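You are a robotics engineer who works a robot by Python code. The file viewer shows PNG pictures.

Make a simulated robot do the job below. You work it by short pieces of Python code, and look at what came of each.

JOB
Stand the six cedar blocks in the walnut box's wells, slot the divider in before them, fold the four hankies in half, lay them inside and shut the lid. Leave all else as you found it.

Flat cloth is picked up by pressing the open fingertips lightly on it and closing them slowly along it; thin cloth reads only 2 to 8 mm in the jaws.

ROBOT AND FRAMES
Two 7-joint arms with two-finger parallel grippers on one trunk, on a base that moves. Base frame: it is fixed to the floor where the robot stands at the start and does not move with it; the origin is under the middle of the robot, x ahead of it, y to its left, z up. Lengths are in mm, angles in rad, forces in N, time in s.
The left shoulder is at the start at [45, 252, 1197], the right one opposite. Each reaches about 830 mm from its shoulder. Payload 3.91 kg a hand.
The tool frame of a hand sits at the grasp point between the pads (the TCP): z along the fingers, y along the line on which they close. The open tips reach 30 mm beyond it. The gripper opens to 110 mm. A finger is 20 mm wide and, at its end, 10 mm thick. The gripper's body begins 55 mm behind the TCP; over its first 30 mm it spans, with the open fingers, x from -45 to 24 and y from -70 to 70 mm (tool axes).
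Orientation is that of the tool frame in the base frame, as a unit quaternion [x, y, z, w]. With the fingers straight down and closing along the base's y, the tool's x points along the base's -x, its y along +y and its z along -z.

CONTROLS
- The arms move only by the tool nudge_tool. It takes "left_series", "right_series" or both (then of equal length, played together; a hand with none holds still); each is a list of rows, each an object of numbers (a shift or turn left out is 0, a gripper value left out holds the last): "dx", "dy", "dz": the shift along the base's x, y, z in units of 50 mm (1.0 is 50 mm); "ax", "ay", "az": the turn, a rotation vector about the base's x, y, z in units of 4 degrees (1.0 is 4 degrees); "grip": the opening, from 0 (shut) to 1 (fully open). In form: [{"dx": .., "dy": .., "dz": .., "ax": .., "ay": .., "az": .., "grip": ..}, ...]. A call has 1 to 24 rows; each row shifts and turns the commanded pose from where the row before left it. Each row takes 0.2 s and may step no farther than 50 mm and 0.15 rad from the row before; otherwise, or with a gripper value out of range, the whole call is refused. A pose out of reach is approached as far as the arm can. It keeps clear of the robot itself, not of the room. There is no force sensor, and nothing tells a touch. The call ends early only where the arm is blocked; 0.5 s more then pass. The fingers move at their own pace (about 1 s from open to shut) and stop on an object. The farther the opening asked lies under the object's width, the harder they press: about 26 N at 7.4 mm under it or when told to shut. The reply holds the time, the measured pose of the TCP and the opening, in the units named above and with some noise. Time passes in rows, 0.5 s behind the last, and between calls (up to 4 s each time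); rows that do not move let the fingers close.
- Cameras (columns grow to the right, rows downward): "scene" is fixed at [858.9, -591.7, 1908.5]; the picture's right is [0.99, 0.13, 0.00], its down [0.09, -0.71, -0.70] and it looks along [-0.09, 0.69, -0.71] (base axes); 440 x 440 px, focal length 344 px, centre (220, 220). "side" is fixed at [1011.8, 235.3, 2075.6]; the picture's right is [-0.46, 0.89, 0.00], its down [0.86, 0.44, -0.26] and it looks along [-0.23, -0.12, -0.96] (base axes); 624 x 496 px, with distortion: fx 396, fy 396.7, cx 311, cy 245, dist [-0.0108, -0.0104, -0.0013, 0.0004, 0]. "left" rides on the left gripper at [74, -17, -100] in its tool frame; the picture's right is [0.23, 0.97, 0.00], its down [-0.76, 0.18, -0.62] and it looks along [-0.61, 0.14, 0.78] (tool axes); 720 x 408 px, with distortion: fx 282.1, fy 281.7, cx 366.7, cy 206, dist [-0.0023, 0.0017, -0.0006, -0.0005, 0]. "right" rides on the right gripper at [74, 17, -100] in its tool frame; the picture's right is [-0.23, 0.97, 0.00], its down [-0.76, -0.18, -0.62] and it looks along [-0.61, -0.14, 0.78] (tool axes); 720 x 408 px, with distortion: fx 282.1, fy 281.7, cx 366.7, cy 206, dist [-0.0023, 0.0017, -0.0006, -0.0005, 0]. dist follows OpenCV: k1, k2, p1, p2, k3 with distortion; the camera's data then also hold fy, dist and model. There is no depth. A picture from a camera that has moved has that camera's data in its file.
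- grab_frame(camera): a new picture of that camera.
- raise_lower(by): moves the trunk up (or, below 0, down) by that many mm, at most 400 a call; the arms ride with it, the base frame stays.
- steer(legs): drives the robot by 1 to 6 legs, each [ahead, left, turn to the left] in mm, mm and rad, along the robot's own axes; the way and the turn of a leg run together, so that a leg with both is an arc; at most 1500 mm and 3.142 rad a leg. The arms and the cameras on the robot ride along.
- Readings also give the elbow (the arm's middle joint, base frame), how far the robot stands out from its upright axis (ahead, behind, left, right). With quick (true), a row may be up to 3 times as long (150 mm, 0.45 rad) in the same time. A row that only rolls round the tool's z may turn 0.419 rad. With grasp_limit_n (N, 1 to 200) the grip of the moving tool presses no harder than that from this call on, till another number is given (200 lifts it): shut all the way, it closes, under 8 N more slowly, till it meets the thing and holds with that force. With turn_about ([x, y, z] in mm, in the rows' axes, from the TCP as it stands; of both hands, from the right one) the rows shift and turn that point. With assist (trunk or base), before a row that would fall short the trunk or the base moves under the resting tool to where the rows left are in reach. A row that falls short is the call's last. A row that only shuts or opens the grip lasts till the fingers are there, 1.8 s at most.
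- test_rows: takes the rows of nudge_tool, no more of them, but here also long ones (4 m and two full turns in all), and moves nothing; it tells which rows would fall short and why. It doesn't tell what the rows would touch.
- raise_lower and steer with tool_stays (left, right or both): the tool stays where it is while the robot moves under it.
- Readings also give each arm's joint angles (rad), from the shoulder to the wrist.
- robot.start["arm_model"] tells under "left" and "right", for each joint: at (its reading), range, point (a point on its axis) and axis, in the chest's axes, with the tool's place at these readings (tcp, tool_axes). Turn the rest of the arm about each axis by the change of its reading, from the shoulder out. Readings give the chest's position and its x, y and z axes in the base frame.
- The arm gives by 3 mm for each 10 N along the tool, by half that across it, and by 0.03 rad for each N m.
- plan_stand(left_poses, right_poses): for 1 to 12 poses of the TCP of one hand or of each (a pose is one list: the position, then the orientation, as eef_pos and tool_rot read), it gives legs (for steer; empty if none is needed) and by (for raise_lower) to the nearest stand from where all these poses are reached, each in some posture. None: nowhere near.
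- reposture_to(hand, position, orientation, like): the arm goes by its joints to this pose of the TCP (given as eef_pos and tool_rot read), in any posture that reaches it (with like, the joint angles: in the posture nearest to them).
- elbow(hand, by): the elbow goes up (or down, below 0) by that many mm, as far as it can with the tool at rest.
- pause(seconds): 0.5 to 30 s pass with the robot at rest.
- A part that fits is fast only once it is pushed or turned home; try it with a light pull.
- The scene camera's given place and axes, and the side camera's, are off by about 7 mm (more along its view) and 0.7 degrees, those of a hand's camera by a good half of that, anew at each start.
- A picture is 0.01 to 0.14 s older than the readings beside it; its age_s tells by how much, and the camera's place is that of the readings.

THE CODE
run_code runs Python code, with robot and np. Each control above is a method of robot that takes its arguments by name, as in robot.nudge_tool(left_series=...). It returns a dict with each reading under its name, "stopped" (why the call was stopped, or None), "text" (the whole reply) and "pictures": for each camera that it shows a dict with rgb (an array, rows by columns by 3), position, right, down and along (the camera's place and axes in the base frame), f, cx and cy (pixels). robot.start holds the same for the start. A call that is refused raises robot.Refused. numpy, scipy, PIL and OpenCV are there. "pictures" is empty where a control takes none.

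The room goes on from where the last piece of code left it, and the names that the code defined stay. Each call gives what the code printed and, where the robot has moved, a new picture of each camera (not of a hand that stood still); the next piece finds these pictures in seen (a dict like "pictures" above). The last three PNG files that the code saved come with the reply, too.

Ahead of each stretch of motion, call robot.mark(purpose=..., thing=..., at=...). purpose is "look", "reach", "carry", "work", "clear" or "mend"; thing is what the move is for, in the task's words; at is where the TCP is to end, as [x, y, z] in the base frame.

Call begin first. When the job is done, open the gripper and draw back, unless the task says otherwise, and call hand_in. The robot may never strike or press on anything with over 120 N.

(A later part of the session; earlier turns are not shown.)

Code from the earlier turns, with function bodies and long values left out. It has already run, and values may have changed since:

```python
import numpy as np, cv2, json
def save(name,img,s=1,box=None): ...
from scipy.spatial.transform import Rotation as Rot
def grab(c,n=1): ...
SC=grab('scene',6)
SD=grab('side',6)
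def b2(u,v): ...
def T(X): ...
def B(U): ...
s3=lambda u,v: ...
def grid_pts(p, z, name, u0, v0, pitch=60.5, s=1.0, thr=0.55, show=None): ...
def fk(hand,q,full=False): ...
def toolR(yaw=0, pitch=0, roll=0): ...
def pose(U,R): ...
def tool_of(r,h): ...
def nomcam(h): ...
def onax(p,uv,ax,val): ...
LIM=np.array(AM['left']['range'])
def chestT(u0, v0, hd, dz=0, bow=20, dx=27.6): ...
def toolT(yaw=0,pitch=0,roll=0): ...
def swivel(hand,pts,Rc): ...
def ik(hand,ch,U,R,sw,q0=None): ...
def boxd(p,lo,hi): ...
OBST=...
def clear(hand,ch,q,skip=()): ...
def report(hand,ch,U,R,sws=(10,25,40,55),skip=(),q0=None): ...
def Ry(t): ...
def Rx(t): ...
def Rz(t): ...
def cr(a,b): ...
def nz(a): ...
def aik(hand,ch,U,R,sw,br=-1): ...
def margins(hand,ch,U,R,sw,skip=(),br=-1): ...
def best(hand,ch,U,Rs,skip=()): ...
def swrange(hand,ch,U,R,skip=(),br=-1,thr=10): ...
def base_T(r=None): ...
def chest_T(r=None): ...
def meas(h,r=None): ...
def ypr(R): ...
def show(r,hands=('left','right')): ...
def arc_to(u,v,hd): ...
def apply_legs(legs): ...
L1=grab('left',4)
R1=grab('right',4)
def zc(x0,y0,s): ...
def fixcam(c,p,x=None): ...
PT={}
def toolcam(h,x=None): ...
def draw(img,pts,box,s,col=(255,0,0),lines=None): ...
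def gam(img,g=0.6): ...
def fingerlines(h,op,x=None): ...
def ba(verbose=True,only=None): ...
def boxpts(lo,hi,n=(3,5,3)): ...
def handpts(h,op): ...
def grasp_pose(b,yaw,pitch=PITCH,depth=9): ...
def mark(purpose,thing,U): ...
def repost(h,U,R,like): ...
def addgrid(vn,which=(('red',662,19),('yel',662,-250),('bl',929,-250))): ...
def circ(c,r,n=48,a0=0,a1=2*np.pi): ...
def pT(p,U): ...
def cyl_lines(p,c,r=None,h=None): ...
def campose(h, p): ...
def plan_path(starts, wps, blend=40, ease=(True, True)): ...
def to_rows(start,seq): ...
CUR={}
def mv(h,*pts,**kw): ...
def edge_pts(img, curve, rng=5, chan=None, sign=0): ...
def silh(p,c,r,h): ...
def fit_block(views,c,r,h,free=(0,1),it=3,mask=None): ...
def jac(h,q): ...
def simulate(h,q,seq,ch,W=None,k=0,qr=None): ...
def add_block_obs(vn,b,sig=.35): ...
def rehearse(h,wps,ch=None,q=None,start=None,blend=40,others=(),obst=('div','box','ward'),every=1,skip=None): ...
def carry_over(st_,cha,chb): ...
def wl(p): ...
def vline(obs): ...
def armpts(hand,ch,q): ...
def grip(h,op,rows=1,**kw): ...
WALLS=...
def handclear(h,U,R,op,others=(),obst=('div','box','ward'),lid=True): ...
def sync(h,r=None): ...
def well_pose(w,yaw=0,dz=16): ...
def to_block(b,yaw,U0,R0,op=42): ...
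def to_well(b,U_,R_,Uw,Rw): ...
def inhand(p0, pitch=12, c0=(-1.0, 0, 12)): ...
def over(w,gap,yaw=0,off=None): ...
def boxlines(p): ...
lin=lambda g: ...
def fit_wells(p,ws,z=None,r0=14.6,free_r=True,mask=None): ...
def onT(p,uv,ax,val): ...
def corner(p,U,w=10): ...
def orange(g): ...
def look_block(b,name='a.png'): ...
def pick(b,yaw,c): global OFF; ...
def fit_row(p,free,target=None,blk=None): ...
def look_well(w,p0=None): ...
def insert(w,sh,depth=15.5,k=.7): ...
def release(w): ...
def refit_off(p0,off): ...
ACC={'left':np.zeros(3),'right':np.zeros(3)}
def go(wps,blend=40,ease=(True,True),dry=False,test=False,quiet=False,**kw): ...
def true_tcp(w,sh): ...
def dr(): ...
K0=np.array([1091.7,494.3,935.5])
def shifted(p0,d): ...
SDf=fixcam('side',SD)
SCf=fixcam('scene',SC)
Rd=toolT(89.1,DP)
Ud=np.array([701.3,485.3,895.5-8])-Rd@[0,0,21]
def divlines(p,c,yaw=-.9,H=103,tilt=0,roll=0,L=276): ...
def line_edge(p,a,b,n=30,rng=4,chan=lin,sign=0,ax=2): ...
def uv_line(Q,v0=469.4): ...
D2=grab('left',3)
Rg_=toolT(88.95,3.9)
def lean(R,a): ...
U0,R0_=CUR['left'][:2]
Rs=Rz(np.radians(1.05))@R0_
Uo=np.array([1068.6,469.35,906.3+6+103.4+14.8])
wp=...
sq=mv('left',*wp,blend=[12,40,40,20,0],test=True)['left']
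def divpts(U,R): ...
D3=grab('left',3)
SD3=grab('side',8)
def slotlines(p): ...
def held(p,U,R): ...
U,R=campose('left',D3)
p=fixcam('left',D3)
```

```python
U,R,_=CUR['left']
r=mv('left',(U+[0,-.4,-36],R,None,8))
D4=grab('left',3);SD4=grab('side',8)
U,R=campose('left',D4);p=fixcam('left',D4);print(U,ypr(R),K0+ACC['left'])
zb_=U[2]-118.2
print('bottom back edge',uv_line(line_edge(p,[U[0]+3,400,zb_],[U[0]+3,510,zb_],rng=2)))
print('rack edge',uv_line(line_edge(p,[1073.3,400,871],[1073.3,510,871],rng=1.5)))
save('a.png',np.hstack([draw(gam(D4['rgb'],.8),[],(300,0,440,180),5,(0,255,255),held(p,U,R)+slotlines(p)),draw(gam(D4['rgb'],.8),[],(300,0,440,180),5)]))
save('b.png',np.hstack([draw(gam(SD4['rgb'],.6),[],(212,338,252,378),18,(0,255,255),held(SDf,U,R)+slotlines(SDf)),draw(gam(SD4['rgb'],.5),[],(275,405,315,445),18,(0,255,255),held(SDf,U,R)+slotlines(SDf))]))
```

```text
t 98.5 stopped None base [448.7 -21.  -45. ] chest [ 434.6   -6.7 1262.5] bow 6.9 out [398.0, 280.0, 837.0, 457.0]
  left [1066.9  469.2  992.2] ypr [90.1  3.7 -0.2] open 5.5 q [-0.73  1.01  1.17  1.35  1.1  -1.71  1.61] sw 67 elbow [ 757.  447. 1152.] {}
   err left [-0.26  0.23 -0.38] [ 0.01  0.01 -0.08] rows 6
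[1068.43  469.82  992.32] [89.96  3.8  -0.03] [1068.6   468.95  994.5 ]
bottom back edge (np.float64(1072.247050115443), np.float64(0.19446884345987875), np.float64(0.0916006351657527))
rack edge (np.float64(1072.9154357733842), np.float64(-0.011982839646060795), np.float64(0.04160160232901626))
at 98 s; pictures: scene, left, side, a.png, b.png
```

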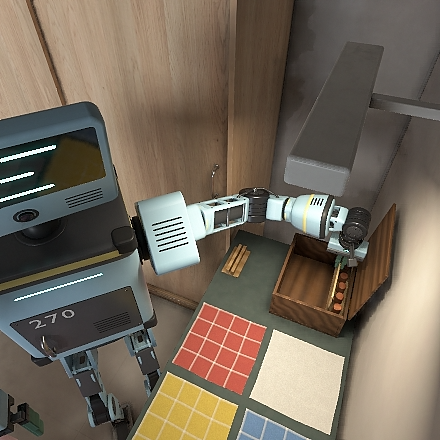

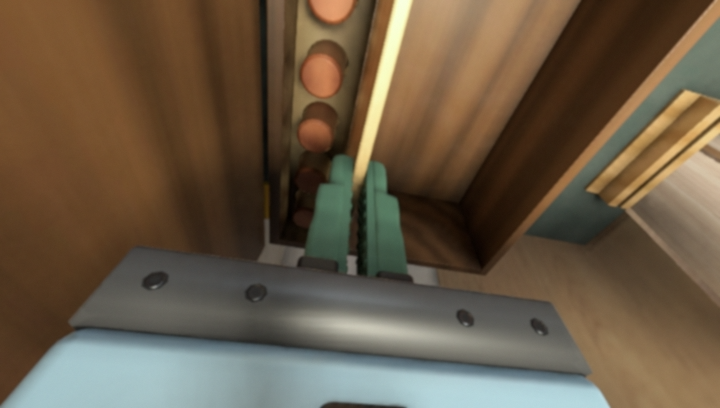

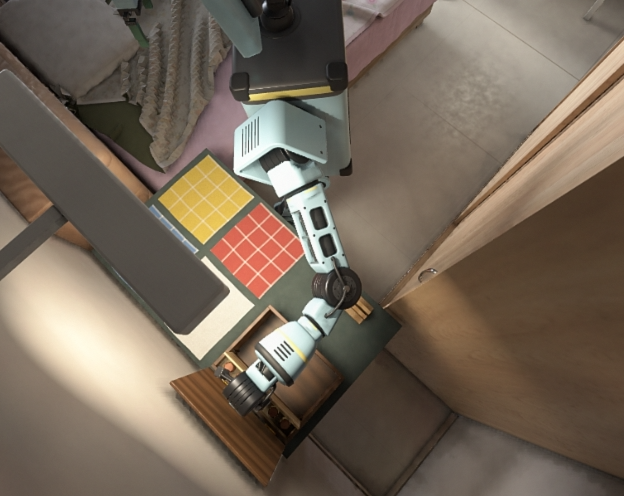

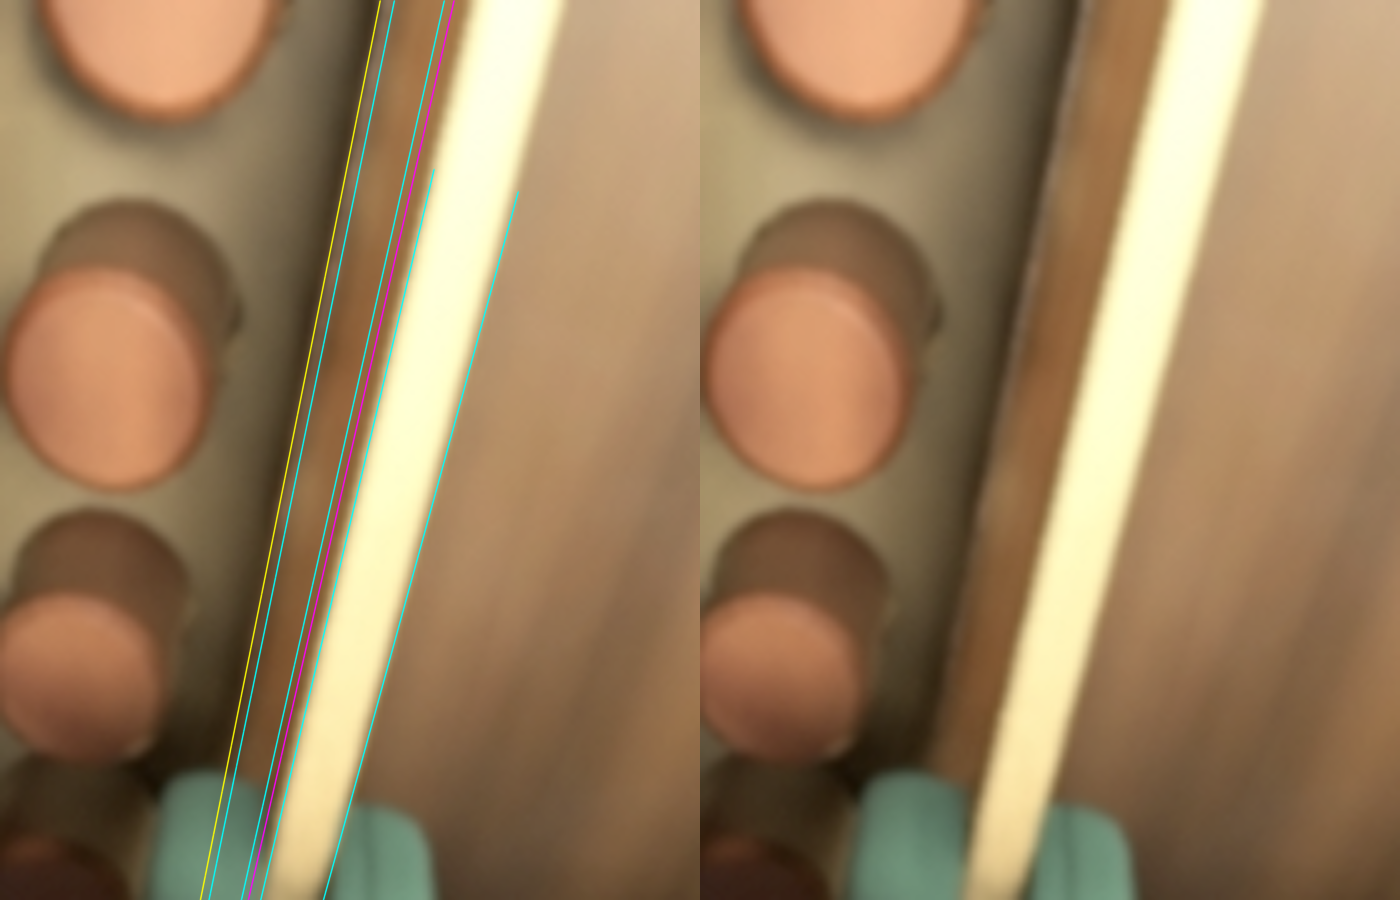

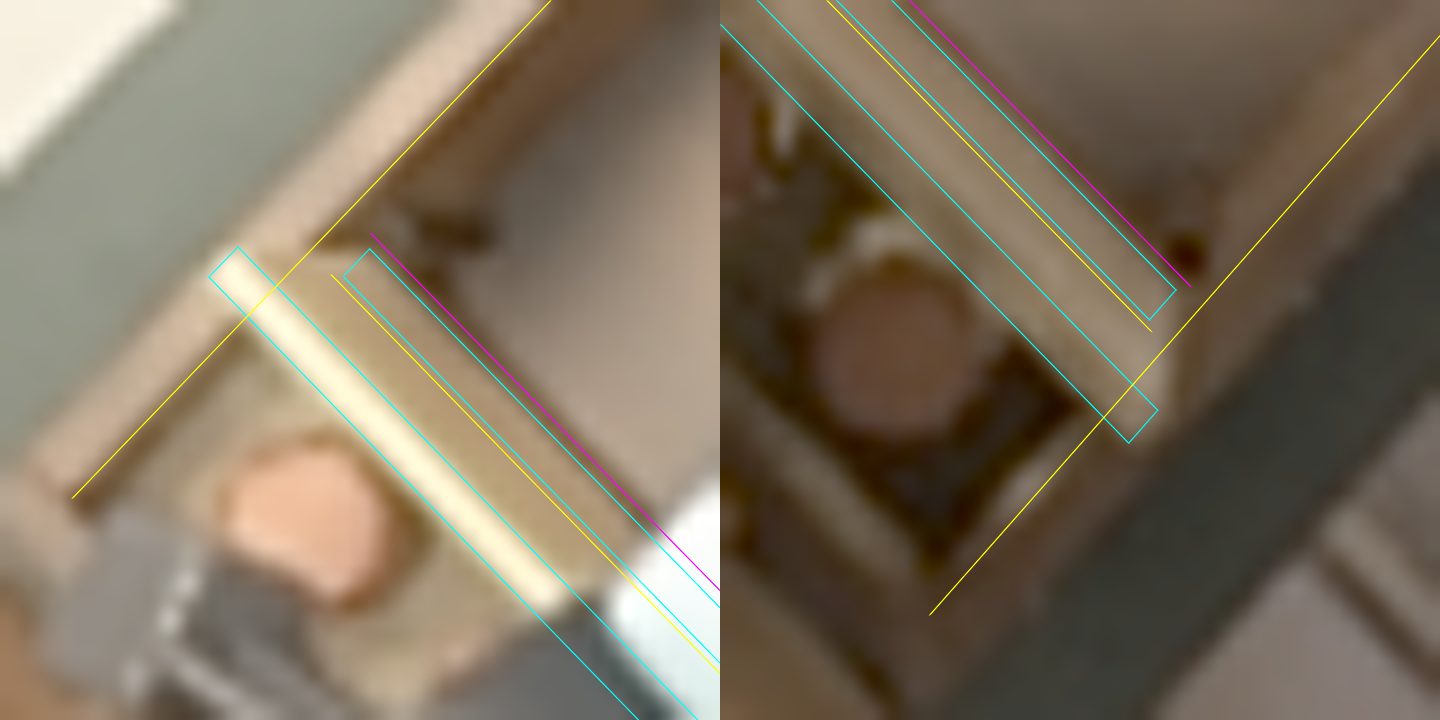

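```python
U,R,_=CUR['left']
r=mv('left',(U+[0,0,-16],R,None,4))
D5=grab('left',3);U,R=campose('left',D5);p=fixcam('left',D5);print(U,ypr(R),K0+ACC['left'])
for nm,q in(('before',D4),('now',D5)):
    pp=fixcam('left',q);Uq,_=campose('left',q);e=line_edge(pp,[Uq[0]-3,420,Uq[2]-14.8],[Uq[0]-3,460,Uq[2]-14.8],rng=3);print(nm,'top front edge rel',uv_line(e)[0]-Uq[0])
print('image change at the divider',np.abs(D5['rgb'][20:150,350:420].astype(float)-D4['rgb'][20:150,350:420]).mean())
save('a.png',np.hstack([draw(gam(D4['rgb'],.8),[],(300,0,440,240),4),draw(gam(D5['rgb'],.8),[],(300,0,440,240),4)]))
```

```text
t 100.0 stopped None base [448.7 -21.  -45. ] chest [ 434.6   -6.8 1262.5] bow 6.9 out [398.0, 280.0, 836.0, 457.0]
  left [1067.2  470.6  974.6] ypr [90.1  3.7 -0.2] open 5.5 q [-0.71  1.    1.13  1.34  1.09 -1.68  1.61] sw 68 elbow [ 756.  445. 1146.] {}
   err left [-0.11 -0.04  0.01] [-0.04 -0.12  0.13] rows 6
[1068.32  469.78  976.33] [90.09  3.76 -0.14] [1068.6   468.95  978.5 ]
before top front edge rel -2.3287879985189193
now top front edge rel -2.3769139377477586
image change at the divider 5.544615384615384
at 100 s; pictures: scene, left, side, a.png
```

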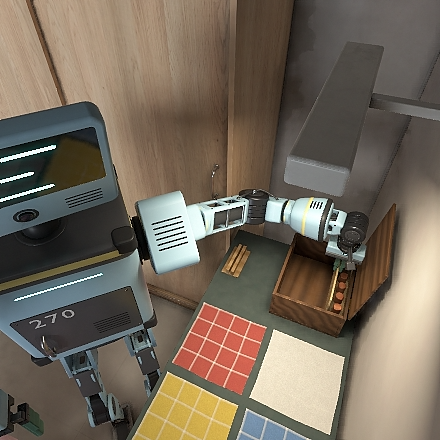

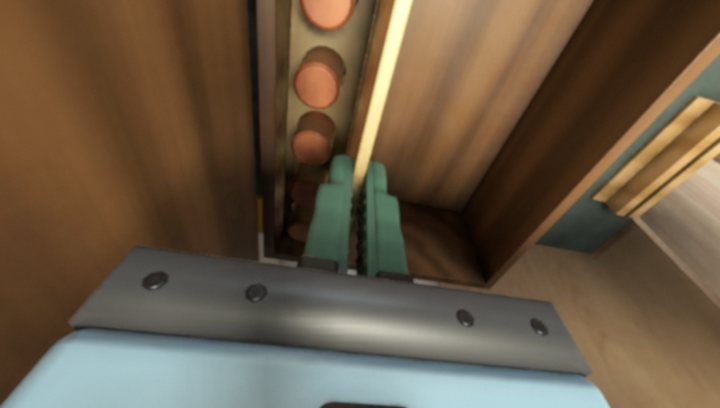

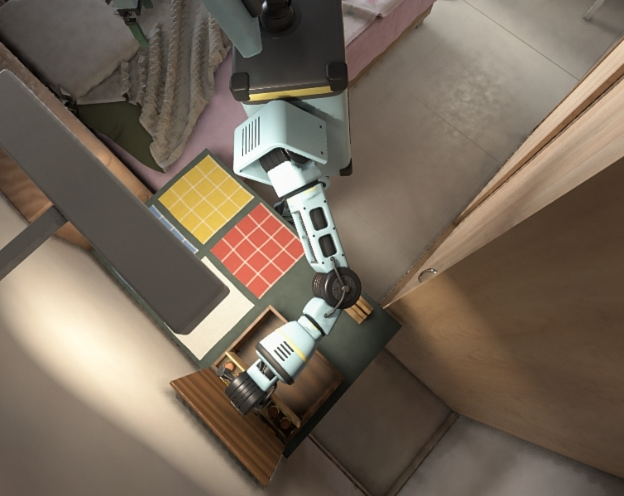

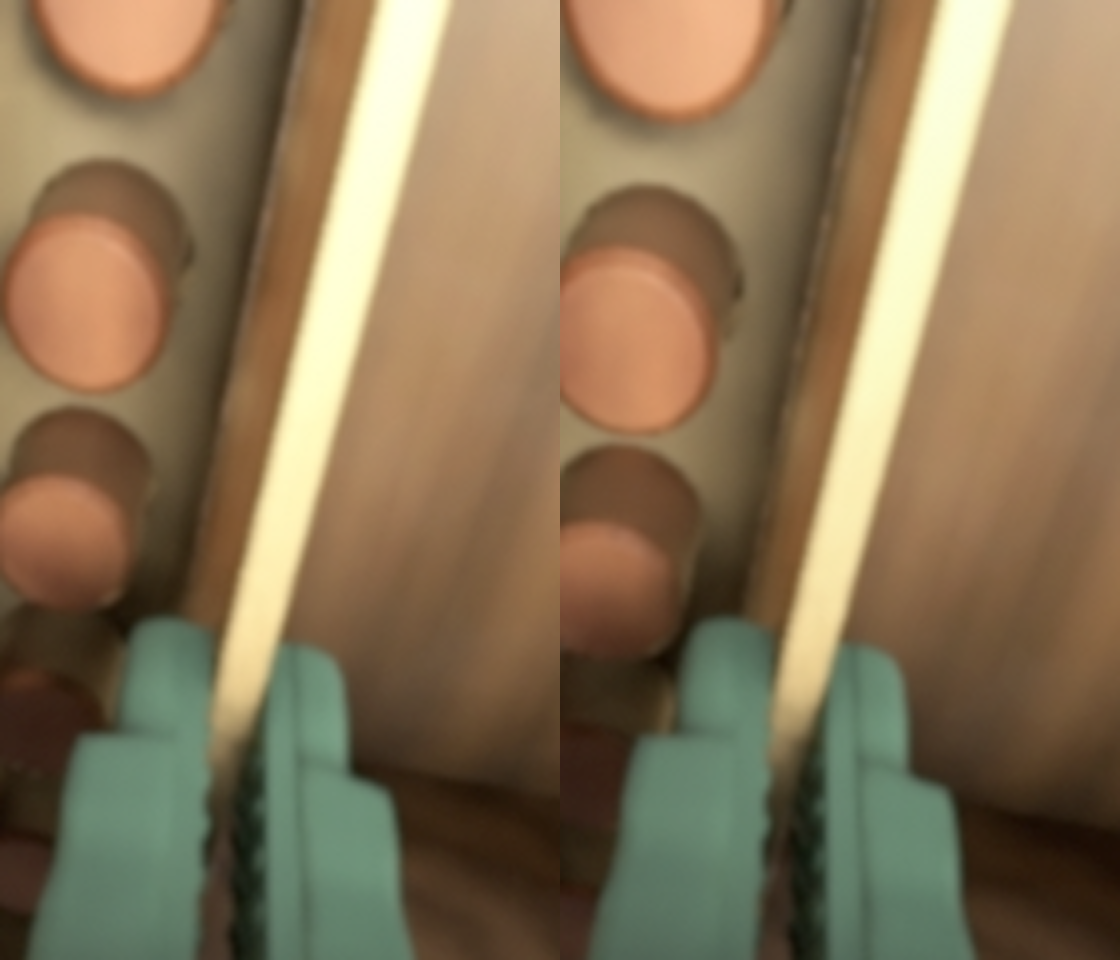

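```python
def floor_z(p):
    cv_=pT(p,np.linspace([1000,609.3,794],[915,609.3,794],20));e,nn,m=edge_pts(p['rgb'],cv_,6,lin);return np.median([onT(p,uv,1,609.3)[2] for uv in e])
def floor_z2(p):
    cv_=pT(p,np.linspace([902,480,794],[902,590,794],20));e,nn,m=edge_pts(p['rgb'],cv_,5,lin);return np.median([onT(p,uv,0,902)[2] for uv in e])
fz=[(floor_z(fixcam('left',q)),floor_z2(fixcam('left',q))) for q in(D3,D4,D5)];print(np.round(fz,1))
U,R,_=CUR['left']
r=mv('left',([U[0],U[1],925],R,None,12),([U[0],U[1],796+118.2],R,None,5),blend=3)
D6=grab('left',3);U,R=campose('left',D6);print(U,ypr(R),K0+ACC['left'])
pp=fixcam('left',D6);e=line_edge(pp,[U[0]-3,420,U[2]-14.8],[U[0]-3,460,U[2]-14.8],rng=3);print('top front edge rel',uv_line(e)[0]-U[0])
```

```text
[[792.  793.4]
 [791.7 792.3]
 [791.9 792. ]]
t 101.9 stopped None base [448.7 -21.  -45. ] chest [ 436.7   -8.5 1260.6] bow 7.3 out [398.0, 280.0, 837.0, 457.0]
  left [1068.2  470.6  914.9] ypr [90.1  3.7 -0.2] open 5.5 q [-0.65  0.98  0.96  1.26  1.09 -1.53  1.6 ] sw 72 elbow [ 761.  437. 1128.] {}
   err left [ 0.59 -0.05  1.4 ] [ 0.03  0.1  -0.06] rows 8
[1068.91  469.73  915.6 ] [90.02  3.79 -0.05] [1068.6   468.95  916.37]
top front edge rel -2.3364816690698262
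at 102 s; pictures: scene, left, side
```

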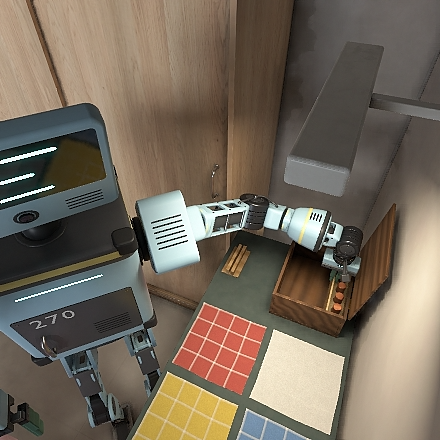

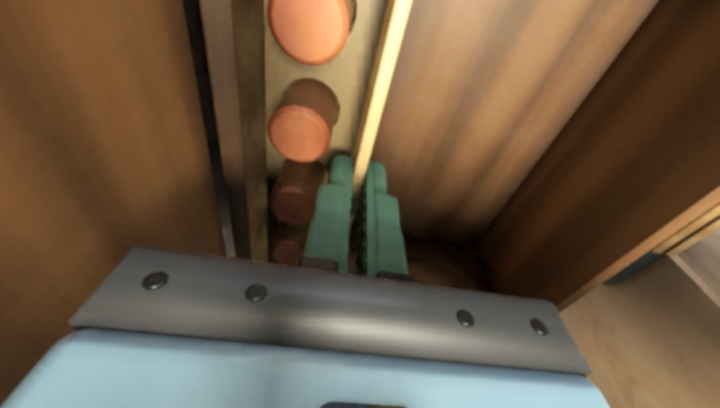

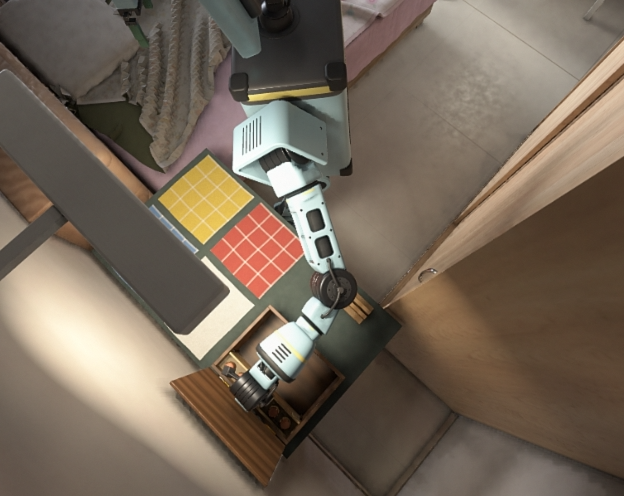

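```python
mark('work','divider',[1068.6,469.4,909])
U,R,_=CUR['left']
r=mv('left',(U+[-.2,0,-7],R,None,3.5))
print(CUR['left'][0],K0+ACC['left'])
D7=grab('left',3)
mark('clear','divider',[1050,469.4,970])
grip('left',13)
D8=grab('left',3)
for q in(D7,D8):
    pp=fixcam('left',q);Uq,_=campose('left',q)
    f=uv_line(line_edge(pp,[1065.5,420,895],[1065.5,460,895],rng=4))[0];b=uv_line(line_edge(pp,[1071.5,420,895],[1071.5,460,895],rng=3))[0];print(Uq,f,b,b-f)
```

```text
t 103.2 stopped None base [448.7 -21.  -45. ] chest [ 434.6   -9.  1261.2] bow 7.2 out [398.0, 280.0, 836.0, 458.0]
  left [1068.   468.3  915.4] ypr [90.   3.9 -0.4] open 5.7 q [-0.64  0.99  0.95  1.25  1.09 -1.52  1.6 ] sw 72 elbow [ 763.  434. 1131.] {}
   err left [-0.64  0.19  8.8 ] [ 0.15 -0.05  0.01] rows 4
[1068.07  469.92  917.4 ] [1068.4   468.95  909.37]
grip [('left', 13.1, array([1069.2,  468.1,  908.6]))] None 103.9
[1068.07  469.92  917.4 ] 1064.6728177758948 1070.5099047601743 5.837086984279495
[1069.19  468.13  908.63] 1066.324494670777 1071.7335340435511 5.409039372774032
at 104 s; pictures: scene, left, side
```

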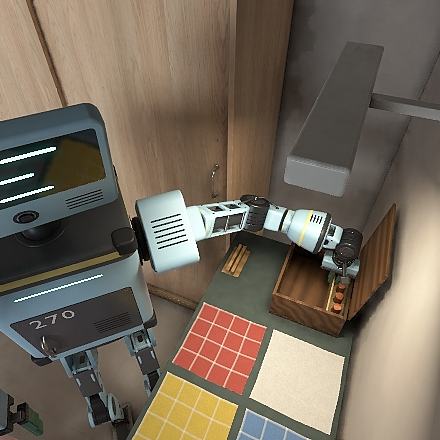

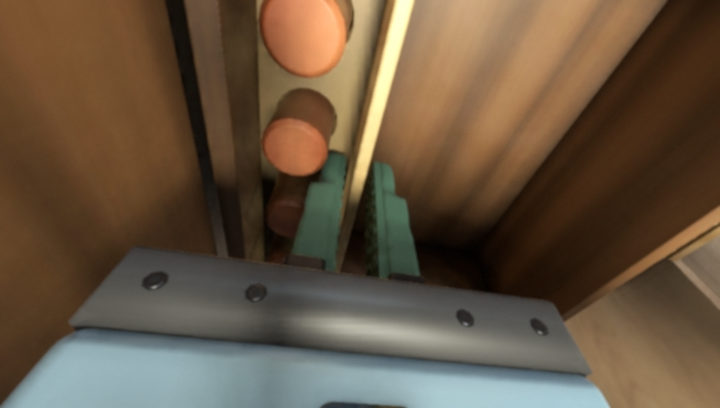

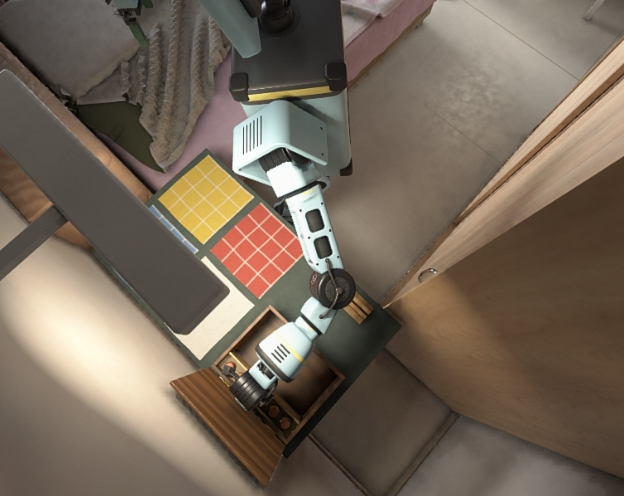

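```python
OBST.pop('div',None);SKIP=();OBST['box']=([891,317,778],[1130,620,906]);OBST['stand']=([665,415,778],[740,560,808])
WALLS['divider']=([1065,330,790],[1072,609,901]);WALLS['floor']=([891,317,780],[1130,619,792])
RAD=np.array([80,55,55,55,72,62,80,80,72,52.])
RL=toolT(-90,0);RR=toolT(90,0);HS=92
def swr(hand,ch,U,R,thr=10):
    ms=[]
    for sw in np.arange(0,111,10):
        q,o=margins(hand,ch,U,R,sw);k=min(o,key=o.get);ms.append((o[k],sw,k))
    ok=[m[1] for m in ms if m[0]>thr];b=max(ms)
    return b[0],(int(ok[0]),int(ok[-1])) if ok else None,b[2]
TR={'up':(58.5,7.0,-20),'mid':(0,20,27.6)}
res=[]
for tr,tp in TR.items():
  for u0 in(500,540,580,620):
    for v0 in(20,60,100,140):
        if np.hypot(u0-664,v0+242)<300:continue
        for hd in(15,25,35,45):
            ch=chestT(u0,v0,hd,*tp);ms={}
            for nm,u,z,ln in(('end',942,868,0),('mid',1040,920,0),('hi',1040,1062,18)):
                ms[nm+'L']=swr('left',ch,[u,469.4+HS,z],lean(RL,ln));ms[nm+'R']=swr('right',ch,[u,469.4-HS,z],lean(RR,ln))
                if min(m[0] for m in ms.values())<0:break
            res.append((min(m[0] for m in ms.values()),tr,u0,v0,hd,ms))
res.sort(key=lambda x:-x[0])
for r in res[:12]:print(int(r[0]),r[1:5],{k:(int(m[0]),m[1],m[2]) for k,m in r[5].items()})
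```

```text
26 ('up', 620, 140, 35) {'endL': (40, (0, 20), 'j6'), 'endR': (86, (10, 110), 'torso'), 'midL': (26, (0, 110), 'reach'), 'midR': (78, (20, 110), 'wall'), 'hiL': (32, (0, 30), 'trim'), 'hiR': (65, (70, 110), 'wall')}
25 ('up', 580, 140, 25) {'endL': (35, (0, 10), 'trim'), 'endR': (59, (20, 110), 'torso'), 'midL': (34, (0, 110), 'reach'), 'midR': (54, (10, 110), 'reach'), 'hiL': (25, (0, 20), 'j6'), 'hiR': (72, (50, 110), 'torso')}
21 ('up', 620, 100, 25) {'endL': (33, (0, 20), 'j6'), 'endR': (36, (40, 110), 'torso'), 'midL': (61, (0, 110), 'trim'), 'midR': (39, (20, 110), 'reach'), 'hiL': (21, (20, 30), 'j6'), 'hiR': (51, (40, 110), 'torso')}
14 ('mid', 620, 60, 35) {'endL': (14, (30, 30), 'j6'), 'endR': (66, (30, 110), 'torso'), 'midL': (51, (0, 110), 'j6'), 'midR': (66, (40, 110), 'j6'), 'hiL': (21, (30, 40), 'j6'), 'hiR': (58, (70, 110), 'torso')}
12 ('up', 620, 140, 25) {'endL': (18, (0, 10), 'j6'), 'endR': (57, (20, 110), 'torso'), 'midL': (42, (0, 110), 'trim'), 'midR': (64, (10, 110), 'torso'), 'hiL': (12, (20, 30), 'trim'), 'hiR': (70, (60, 110), 'torso')}
10 ('mid', 580, 60, 35) {'endL': (22, (0, 30), 'trim'), 'endR': (71, (20, 110), 'torso'), 'midL': (10, (0, 110), 'reach'), 'midR': (77, (20, 110), 'torso'), 'hiL': (39, (0, 40), 'trim'), 'hiR': (71, (70, 110), 'torso')}
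9 ('mid', 580, 100, 35) {'endL': (9, None, 'j6'), 'endR': (86, (40, 110), 'wall'), 'midL': (34, (0, 110), 'reach'), 'midR': (70, (40, 110), 'wall'), 'hiL': (23, (20, 30), 'trim'), 'hiR': (77, (70, 110), 'wall')}
8 ('mid', 620, 100, 45) {'endL': (14, (20, 20), 'j6'), 'endR': (49, (50, 110), 'wall'), 'midL': (23, (0, 110), 'reach'), 'midR': (19, (50, 60), 'wall'), 'hiL': (30, (10, 40), 'trim'), 'hiR': (8, None, 'wall')}
7 ('mid', 500, 140, 25) {'endL': (10, (10, 10), 'j6'), 'endR': (77, (10, 110), 'torso'), 'midL': (7, None, 'reach'), 'midR': (60, (0, 110), 'reach'), 'hiL': (23, (0, 20), 'j6'), 'hiR': (73, (60, 110), 'torso')}
7 ('mid', 580, 60, 25) {'endL': (7, None, 'trim'), 'endR': (35, (30, 110), 'torso'), 'midL': (44, (0, 110), 'j6'), 'midR': (32, (40, 110), 'torso'), 'hiL': (15, (30, 40), 'j6'), 'hiR': (32, (50, 110), 'torso')}
7 ('up', 580, 100, 25) {'endL': (45, (0, 20), 'j6'), 'endR': (36, (30, 110), 'torso'), 'midL': (13, (0, 110), 'reach'), 'midR': (7, None, 'reach'), 'hiL': (40, (0, 30), 'trim'), 'hiR': (51, (30, 110), 'torso')}
5 ('mid', 540, 100, 25) {'endL': (5, None, 'j6'), 'endR': (57, (10, 110), 'torso'), 'midL': (45, (0, 110), 'reach'), 'midR': (50, (10, 110), 'reach'), 'hiL': (20, (20, 30), 'trim'), 'hiR': (54, (60, 110), 'torso')}
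at 104 s; pictures: none, as the robot has not moved
```

```python
SCn=grab('scene',6);u0,v0,h0=base_T()
def rob(X,b=None):
    u0,v0,h0=b or base_T();return np.array(X,float)@Rz(np.radians(h0)).T+[u0,v0,0]
ls=[]
for y in(118,-118):
    for x,c in((-100,(255,0,0)),(0,(0,255,255)),(100,(255,255,0))):
        ls.append((pT(SCf,rob(np.linspace([x,y,400],[x,y,900],10))),c))
    for z in(450,600,760):ls.append((pT(SCf,rob(np.linspace([-100,y,z],[100,y,z],10))),(0,255,0) if z==760 else (255,0,255)))
save('a.png',draw(gam(SCn['rgb'],.7),[],(30,290,190,440),8,lines=ls))
save('b.png',draw(gam(SCn['rgb'],.7),[],(30,290,190,440),8))
b0=(2.6,-.2,16.2);ls=[]
for y in(118,-118):
    for x,c in((-100,(255,0,0)),(0,(0,255,255)),(100,(255,255,0))):
        ls.append((pT(SCf,rob(np.linspace([x,y,400],[x,y,900],10),b0)),c))
    for z in(450,600,760):ls.append((pT(SCf,rob(np.linspace([-100,y,z],[100,y,z],10),b0)),(0,255,0) if z==760 else (255,0,255)))
save('c.png',draw(gam(SC['rgb'],.7),[],(0,260,120,420),7,lines=ls))
```

```text
at 104 s; pictures: a.png, b.png, c.png
```

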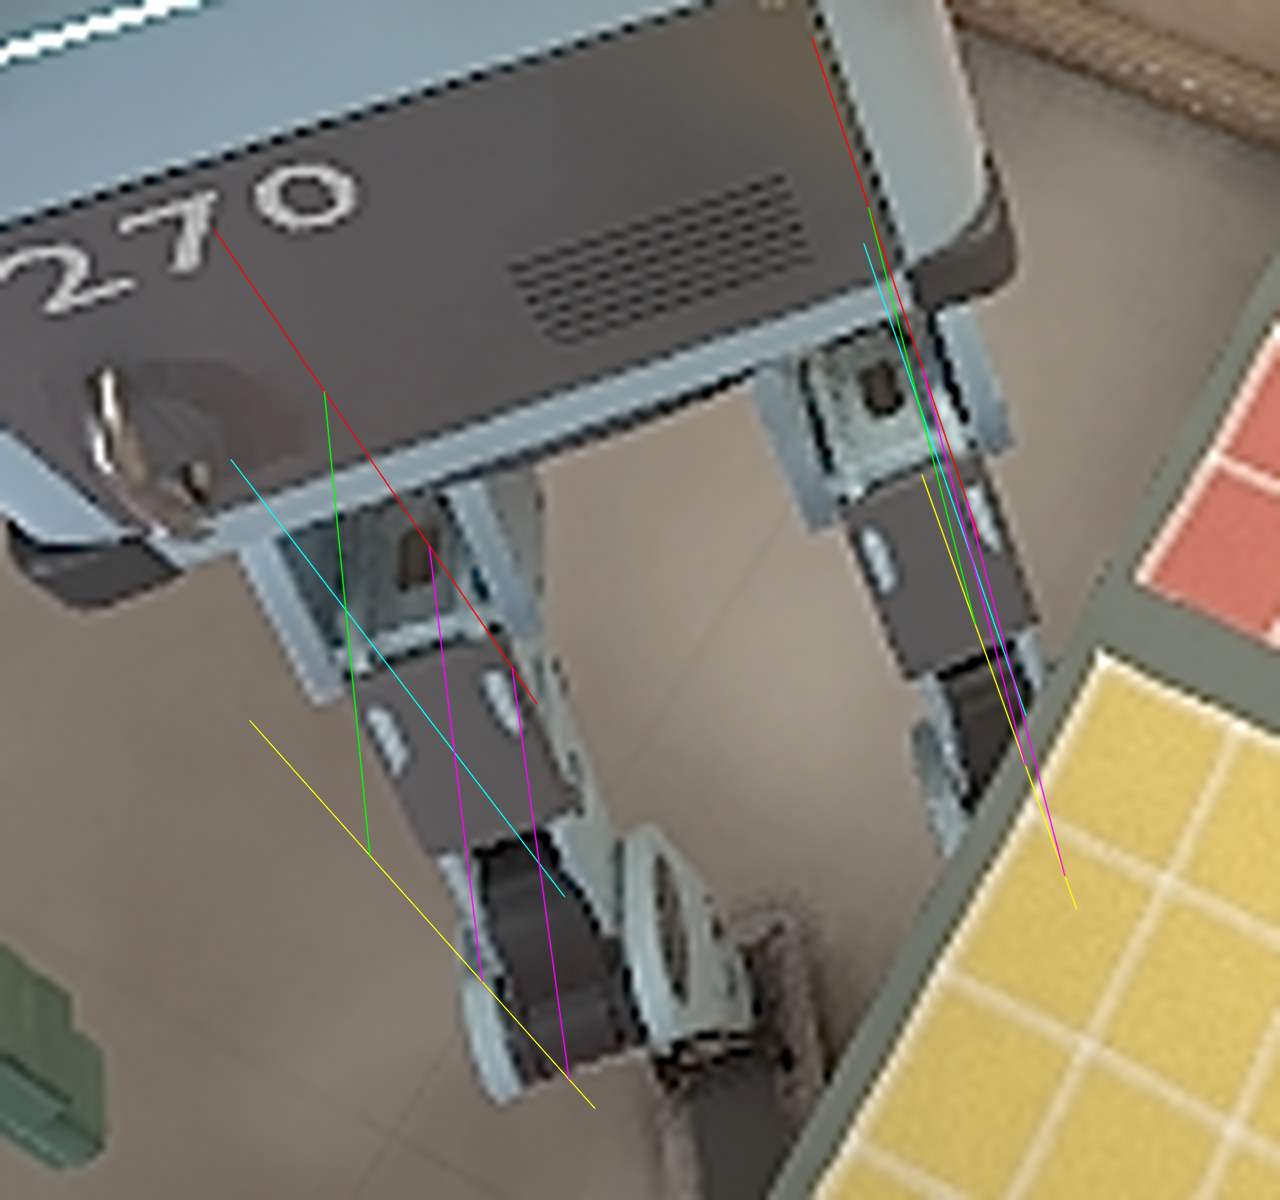

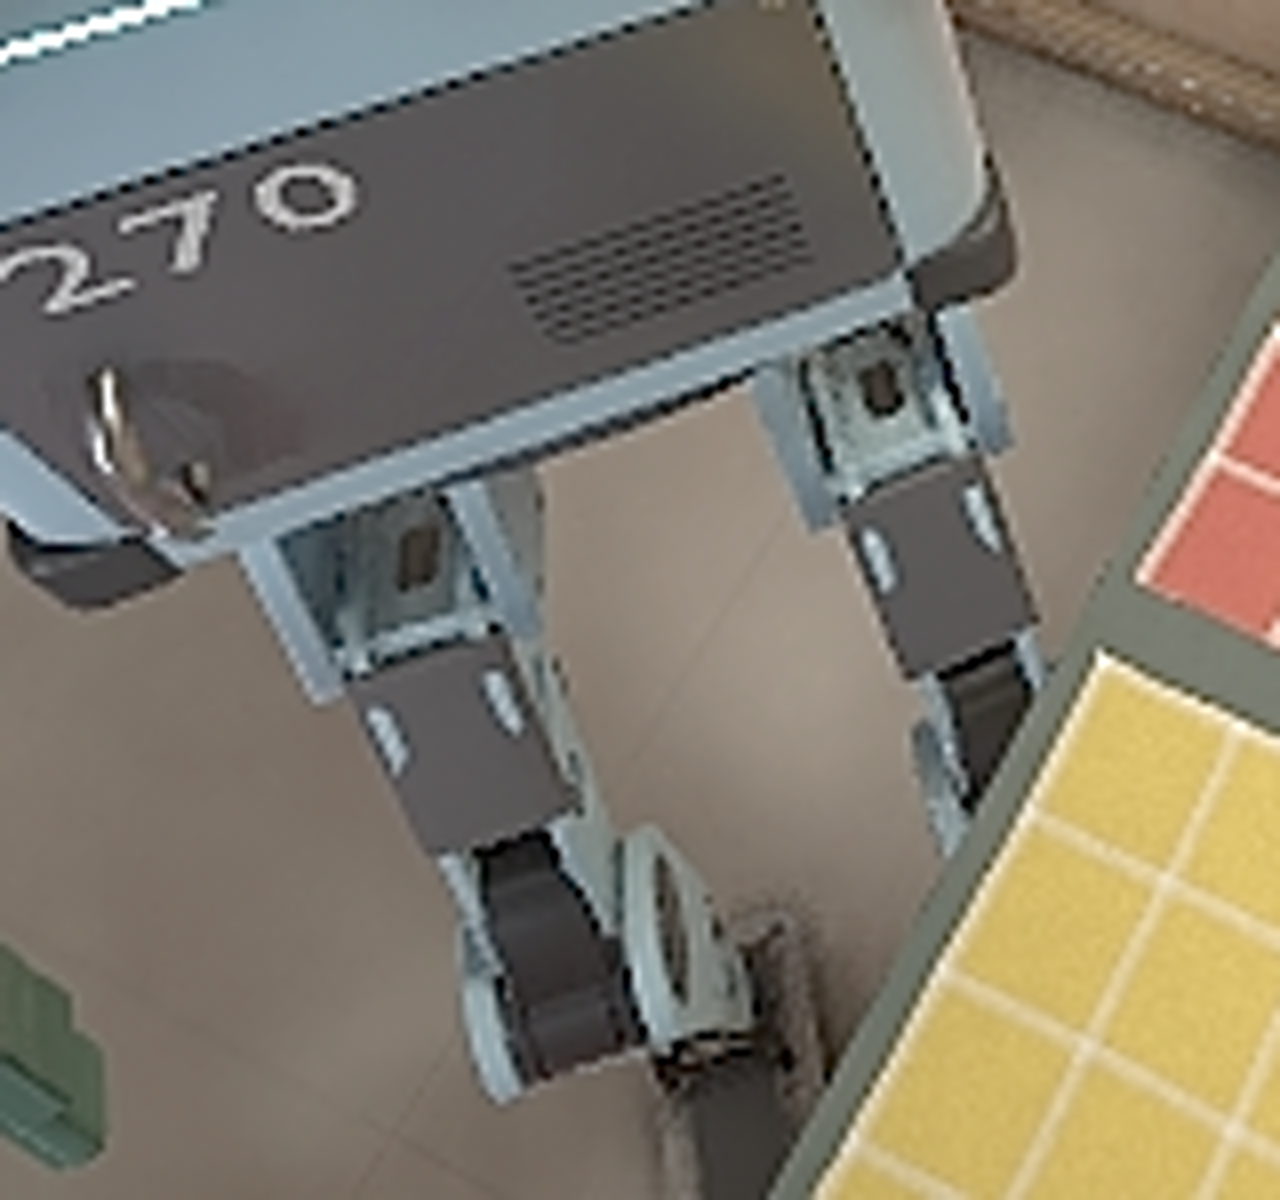

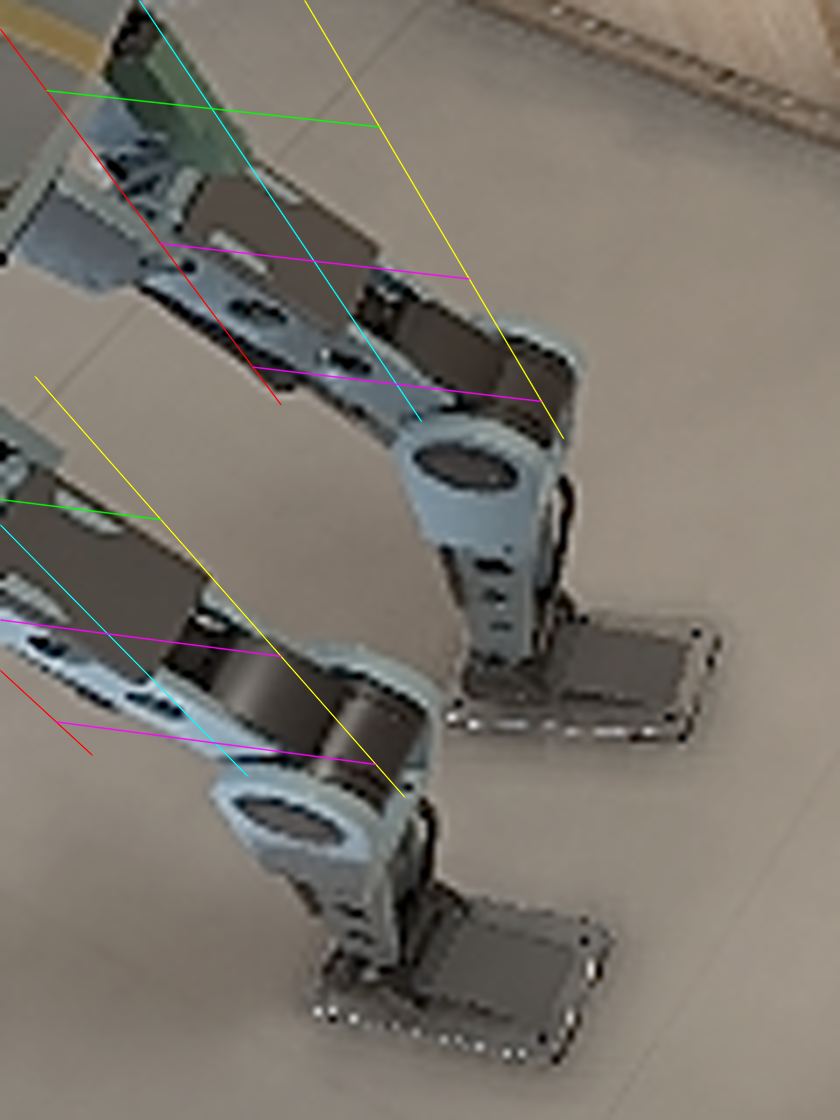

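```python
def hanky_edges(p,u0,v0,z=781.5):
    out={}
    for nm,a,b in(('near',[u0,v0+10,z],[u0,v0+230,z]),('far',[u0+241,v0+10,z],[u0+241,v0+230,z]),('right',[u0+10,v0,z],[u0+230,v0,z]),('left',[u0+10,v0+241,z],[u0+230,v0+241,z])):
        cv_=pT(p,np.linspace(a,b,12));e,nn,m=edge_pts(p['rgb'],cv_,3.5,lin);Q=np.array([onT(p,uv,2,z) for uv in e]);out[nm]=Q[:,0 if nm in('near','far') else 1]
    return out
pL1=fixcam('left',L1)
for nm,p,u0,v0 in(('red',SDf,663,20),('yel',SDf,663,-250),('wh',SCf,928,21),('bl',pL1,928,-250)):
    e=hanky_edges(p,u0,v0);print(nm,'mid u',((e['near']+e['far'])/2).round(0),'size',(e['far']-e['near']).mean().round(1),'mid v',((e['left']+e['right'])/2).round(0),(e['left']-e['right']).mean().round(1))
print({k:PT[k].round(1) for k in PT if k[-2] =='2' and k[:2] in('re','ye','bl')})
RH=toolT(-90,0);UP=TR['up']
def pair(c,yaw=0,ln=0,op=None,hs=HS):
    # both hands on a line through c (fingertip midpoint), turned by yaw, leaning forward by ln
    Y=Rz(np.radians(yaw));R=Y@lean(RH,ln);c=np.array(c,float)
    return {h:(c+Y@[0,s*hs,0]-R@[0,0,30],R,op) for h,s in(('left',1),('right',-1))}
LIDBOX=([1129,318,906],[1141,619,1163])
def both_clear(ch,q,S):
    o={}
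    for h in q:
        for k,v in clear(h,ch,q[h]).items():o[h[0]+'.'+k]=v
        lm=np.minimum(q[h]-LIM[:,0],LIM[:,1]-q[h]);o[h[0]+'.j%d'%(lm.argmin()+1)]=lm.min()*250
        hc=handclear(h,S[h][0],S[h][1],S[h][2],(),('box','ward','wall'));o[h[0]+'.'+hc[1]]=hc[0]
        p,_=fk(h,q[h]);e=np.linalg.norm(ch[1]@p+ch[0]-S[h][0])
        if e>1.5:o[h[0]+'.ERR']=-e
        c=armpts(h,ch,q[h]);Y=c[1].copy();Y[:,0]-=(Y[:,2]-906)*.135;o[h[0]+'.armlid']=(boxd(Y,*LIDBOX)-c[2]).min()
    a=armpts('left',ch,q['left']);b=armpts('right',ch,q['right'])
    o['arms']=(np.linalg.norm(a[1][:,None]-b[1][None],axis=2)-a[2][:,None]-b[2][None]).min()
    return o
def sws(ch,q):return {h[0]:int(swivel(h,fk(h,q[h],True)[2],ch[1])) for h in q}
def reh2(label,state,wps=None,base=None,blend=40,verbose=False,thr=45):
    b,ch,q,S=state;worst={}
    def upd(o):
        for k,v in o.items():worst[k]=min(worst.get(k,1e9),v)
    if wps is not None:
        seq=plan_path(S,wps,blend);qs={h:simulate(h,q[h],seq[h],ch) for h in S};n=len(seq['left'])
        for i in range(n):
            q={h:qs[h][i] for h in S};S={h:seq[h][i] for h in S};o=both_clear(ch,q,S);upd(o)
            if verbose:print('     ',S['left'][0].round(0),sws(ch,q),{k:int(v) for k,v in o.items() if v<thr})
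    else:
        th=np.radians(base[2]-b[2]);d=np.array(base[:2])-b[:2];ch0,S0=ch,S;n=0
        for a in np.linspace(0,1,9)[1:]:
            dd=d*a if abs(th)<1e-3 else Rz(-(1-a)*th/2)[:2,:2]@d*np.sin(a*th/2)/np.sin(th/2)
            bb=(b[0]+dd[0],b[1]+dd[1],b[2]+np.degrees(th)*a);ch=chestT(*bb,*UP);S={h:carry_over(S0[h],ch0,ch) for h in S0};o=both_clear(ch,q,S)
            o['leg']=np.hypot(bb[0]-664,bb[1]+242)-270;o['thigh']=646-max(rob([-30,s*150,0],bb)[0] for s in(1,-1));upd(o)
        b=base
    print('  %-8s n%d'%(label,n),sws(ch,q),'mid',((S['left'][0]+S['right'][0])/2).round(0),{k:int(v) for k,v in worst.items() if v<thr})
    return (b,ch,q,S)
def relpose(b,x,y,z):return np.r_[rob([x,y,0],b)[:2],z]
BOXB=(572,140,26)
def cycle(state,pb,c,carry=(440,30,1030,-10,40),verbose=False):
    c=np.r_[c,780.]
    state=reh2('step',state,base=pb)
    state=reh2('reach',state,[(pair(c+[0,0,50],0,5,50),40),(pair(c,0,0,50),20)])
    x,y,z,yw,ln=carry
    state=reh2('lift',state,[(pair(c+[0,0,125],0,14,0),22),(pair(relpose(pb,x,y,z),pb[2]+yw,ln),36)])
    state=reh2('step',state,base=BOXB)
    state=reh2('lay',state,[(pair([1030,469.4,1030],0,24),36),(pair([1040,469.4,892],0,12),25),(pair([990,469.4,850],0,4),15),(pair([945,469.4,838],0,0),15)],blend=25,verbose=verbose)
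    state=reh2('clear',state,[(pair([945,469.4,880],0,3,30),25),(pair([935,440,935],10,22,50),30)])
    return state
ch=chestT(*BOXB,*UP);S=pair([935,440,935],10,22,50)
q={'left':aik('left',ch,*S['left'][:2],15)[0],'right':aik('right',ch,*S['right'][:2],75,1)[0]};print(q)
state=(BOXB,ch,q,S)
for nm,pb,c in(('red',(470,140,5),(783,140)),('white',(572,140,5),(1048,141)),('blue',(585,52,-12),(1048,-130)),('yellow',(460,5,-10),(783,-130))):
    print(nm);state=cycle(state,pb,c)
```

```text
red mid u [779. 780. 781. 781. 782. 783. 783. 782. 782. 782. 782. 781.] size 241.1 mid v [146. 145. 145. 144. 144. 143. 143. 142. 142. 142. 142. 143.] 240.5
yel mid u [779. 780. 781. 781. 782. 783. 783. 783. 782. 782. 782. 781.] size 240.0 mid v [-124. -125. -125. -125. -126. -127. -127. -128. -128. -128. -128. -127.] 239.9
wh mid u [1044. 1046. 1046. 1047. 1047. 1048. 1048. 1047. 1048. 1047. 1047. 1047.] size 240.7 mid v [146. 145. 145. 144. 144. 144. 143. 142. 141. 143. 143. 144.] 240.6
bl mid u [1044. 1045. 1046. 1046. 1048. 1048. 1048. 1048. 1048. 1048. 1048. 1047.] size 240.3 mid v [-125. -126. -126. -127. -127. -128. -129. -129. -129. -129. -129. -128.] 240.3
{'bl21': array([1048.7, -190.2,  781.4]), 'red21': array([784.3,  79.6, 781.7]), 'red22': array([785.8, 140. , 781.7]), 'red23': array([785.1, 200.2, 781.7]), 'yel21': array([ 784. , -190.2,  781.6]), 'yel22': array([ 785.5, -129.9,  781.6]), 'yel23': array([784.9, -69.6, 781.6])}
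{'left': array([ 0.54,  0.17, -0.24,  1.89,  0.29, -1.86, -1.51]), 'right': array([ 1.33,  0.12, -1.53,  1.66, -2.31,  1.68,  0.21])}
red
  step     n0 {'l': 14, 'r': 74} mid [905. 292. 963.] {'l.ward': 40, 'l.handle': 18, 'l.trim': 30, 'l.j6': 36, 'l.fing-front': 15, 'r.fing-rside': 15, 'r.fing-front': 38}
  reach    n10 {'l': 0, 'r': 79} mid [783. 140. 810.] {'l.torso': -7, 'l.j6': 7, 'l.fing-front': 0, 'l.fing-rside': 12}
  lift     n12 {'l': 9, 'r': 80} mid [ 887.  210. 1053.] {'l.torso': -10, 'l.j6': 0, 'l.ERR': -12, 'r.j6': 38}
  step     n0 {'l': 9, 'r': 80} mid [ 936.  355. 1053.] {'l.torso': 40, 'l.j6': 32, 'r.j6': 38, 'thigh': 35}
  lay      n18 {'l': 17, 'r': 64} mid [945. 469. 868.] {'l.ward': 25, 'l.handle': 27, 'l.trim': 14, 'l.torso': 41, 'l.j6': 30, 'r.torso': 37, 'r.j6': 40, 'r.fing-rside': 38, 'l.fing-lside': 36, 'r.fing-divider': 18, 'l.fing-divider': 18, 'l.rail-lside': 36, 'r.motor-rside': 26, 'l.rail-front': 16, 'r.rail-front': 16}
  clear    n6 {'l': 12, 'r': 72} mid [924. 438. 963.] {'l.ward': 22, 'l.handle': 13, 'l.trim': 11, 'l.j6': 26, 'l.fing-front': 0, 'r.torso': 39, 'r.fing-front': 14, 'r.fing-rside': 13}
white
  step     n0 {'l': 12, 'r': 72} mid [1007.  292.  963.] {'l.handle': 27, 'l.trim': 36, 'l.j6': 34, 'l.fing-front': 16, 'r.fing-rside': 15, 'thigh': 42, 'l.fing-divider': 43}
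  reach    n9 {'l': 3, 'r': 78} mid [1048.  141.  810.] {'l.box': 20, 'l.torso': 5, 'l.j6': 34, 'l.fing-divider': 33, 'l.fing-rside': 0, 'l.rail-rside': 36, 'l.cam-rside': 0}
  lift     n11 {'l': 9, 'r': 78} mid [ 989.  210. 1053.] {'l.box': 22, 'l.torso': 5, 'l.cam-rside': 3, 'r.j6': 32, 'l.j6': 26}
  step     n0 {'l': 9, 'r': 78} mid [ 936.  355. 1053.] {'l.torso': 41, 'l.j6': 32, 'r.j6': 32, 'thigh': 35}
  lay      n18 {'l': 18, 'r': 61} mid [945. 469. 868.] {'l.ward': 24, 'l.handle': 27, 'l.trim': 13, 'l.torso': 42, 'l.j6': 30, 'r.torso': 36, 'r.j6': 34, 'r.fing-rside': 38, 'l.fing-lside': 36, 'r.fing-divider': 18, 'l.fing-divider': 18, 'l.rail-lside': 36, 'r.motor-rside': 26, 'l.rail-front': 16, 'r.rail-front': 16}
  clear    n6 {'l': 13, 'r': 70} mid [924. 438. 963.] {'l.ward': 21, 'l.handle': 12, 'l.trim': 10, 'l.j6': 27, 'l.fing-front': 0, 'r.torso': 37, 'r.fing-front': 14, 'r.fing-rside': 13}
blue
  step     n0 {'l': 13, 'r': 70} mid [1046.   70.  963.] {'l.handle': 42, 'l.box': 38, 'l.j6': 34, 'l.fing-front': 26, 'r.fing-rside': 16, 'leg': 34, 'thigh': 42, 'l.fing-rside': 15}
  reach    n10 {'l': -4, 'r': 80} mid [1048. -130.  810.] {'l.box': 40, 'l.torso': -12, 'l.j6': 34, 'l.j2': 23}
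  lift     n12 {'l': 10, 'r': 74} mid [1004.   -3. 1053.] {'l.torso': -12, 'l.j2': 23, 'r.j6': 23, 'l.j6': 22}
  step     n0 {'l': 10, 'r': 74} mid [ 936.  355. 1053.] {'l.torso': 43, 'l.j6': 32, 'r.j6': 23, 'leg': 44, 'thigh': 35}
  lay      n18 {'l': 19, 'r': 57} mid [945. 469. 868.] {'l.ward': 22, 'l.handle': 24, 'l.trim': 11, 'l.torso': 44, 'l.j6': 30, 'r.torso': 33, 'r.j6': 25, 'r.fing-rside': 38, 'l.fing-lside': 36, 'r.fing-divider': 18, 'l.fing-divider': 18, 'l.rail-lside': 36, 'r.motor-rside': 26, 'l.rail-front': 16, 'r.rail-front': 16}
  clear    n6 {'l': 14, 'r': 66} mid [924. 438. 963.] {'l.ward': 18, 'l.handle': 8, 'l.trim': 7, 'l.j6': 28, 'l.fing-front': 0, 'r.torso': 35, 'r.fing-front': 14, 'r.fing-rside': 13}
yellow
  step     n0 {'l': 14, 'r': 66} mid [920.  39. 963.] {'l.handle': 42, 'l.j6': 36, 'l.fing-front': 16, 'r.fing-rside': 19, 'l.fing-rside': 15}
  reach    n10 {'l': -8, 'r': 79} mid [ 783. -130.  810.] {'l.torso': -60, 'l.j6': 10}
  lift     n12 {'l': 6, 'r': 71} mid [ 880.  -35. 1053.] {'l.torso': -65, 'l.j6': 0, 'r.j6': 17, 'l.ERR': -9}
  step     n0 {'l': 6, 'r': 71} mid [ 936.  355. 1053.] {'l.torso': 33, 'l.j6': 32, 'r.j6': 17, 'thigh': 35}
  lay      n18 {'l': 15, 'r': 54} mid [945. 469. 868.] {'l.ward': 32, 'l.handle': 34, 'l.trim': 21, 'l.torso': 35, 'l.j6': 28, 'r.torso': 31, 'r.j6': 18, 'r.fing-rside': 38, 'l.fing-lside': 36, 'r.fing-divider': 18, 'l.fing-divider': 18, 'l.rail-lside': 36, 'r.motor-rside': 26, 'l.rail-front': 16, 'r.rail-front': 16}
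  clear    n6 {'l': 9, 'r': 62} mid [924. 438. 963.] {'l.ward': 30, 'l.handle': 23, 'l.trim': 19, 'l.j6': 24, 'l.fing-front': 0, 'r.torso': 33, 'r.fing-front': 14, 'r.fing-rside': 13}
at 104 s; pictures: none, as the robot has not moved
```

```python
R2=grab('right',3);pR2=fixcam('right',R2);pR1=fixcam('right',R1)
def gridl(p,z):
    L=[]
    for u in(1000,1100,1200):L.append((pT(p,np.linspace([u,-270,z],[u,-900,z],20)),(255,255,0)))
    for v in(-300,-400):L.append((pT(p,np.linspace([1000,v,z],[1200,v,z],20)),(0,255,255)))
    return L
save('a.png',np.vstack([draw(gam(R1['rgb'],.8),[],(220,30,560,270),3),draw(gam(R2['rgb'],.8),[],(380,20,720,260),3)]))
save('b.png',draw(gam(SD['rgb'],.8),[],(0,20,200,290),5))
save('c.png',draw(gam(L1['rgb'],.8),[],(130,60,370,280),5))
```

```text
at 104 s; pictures: a.png, b.png, c.png
```

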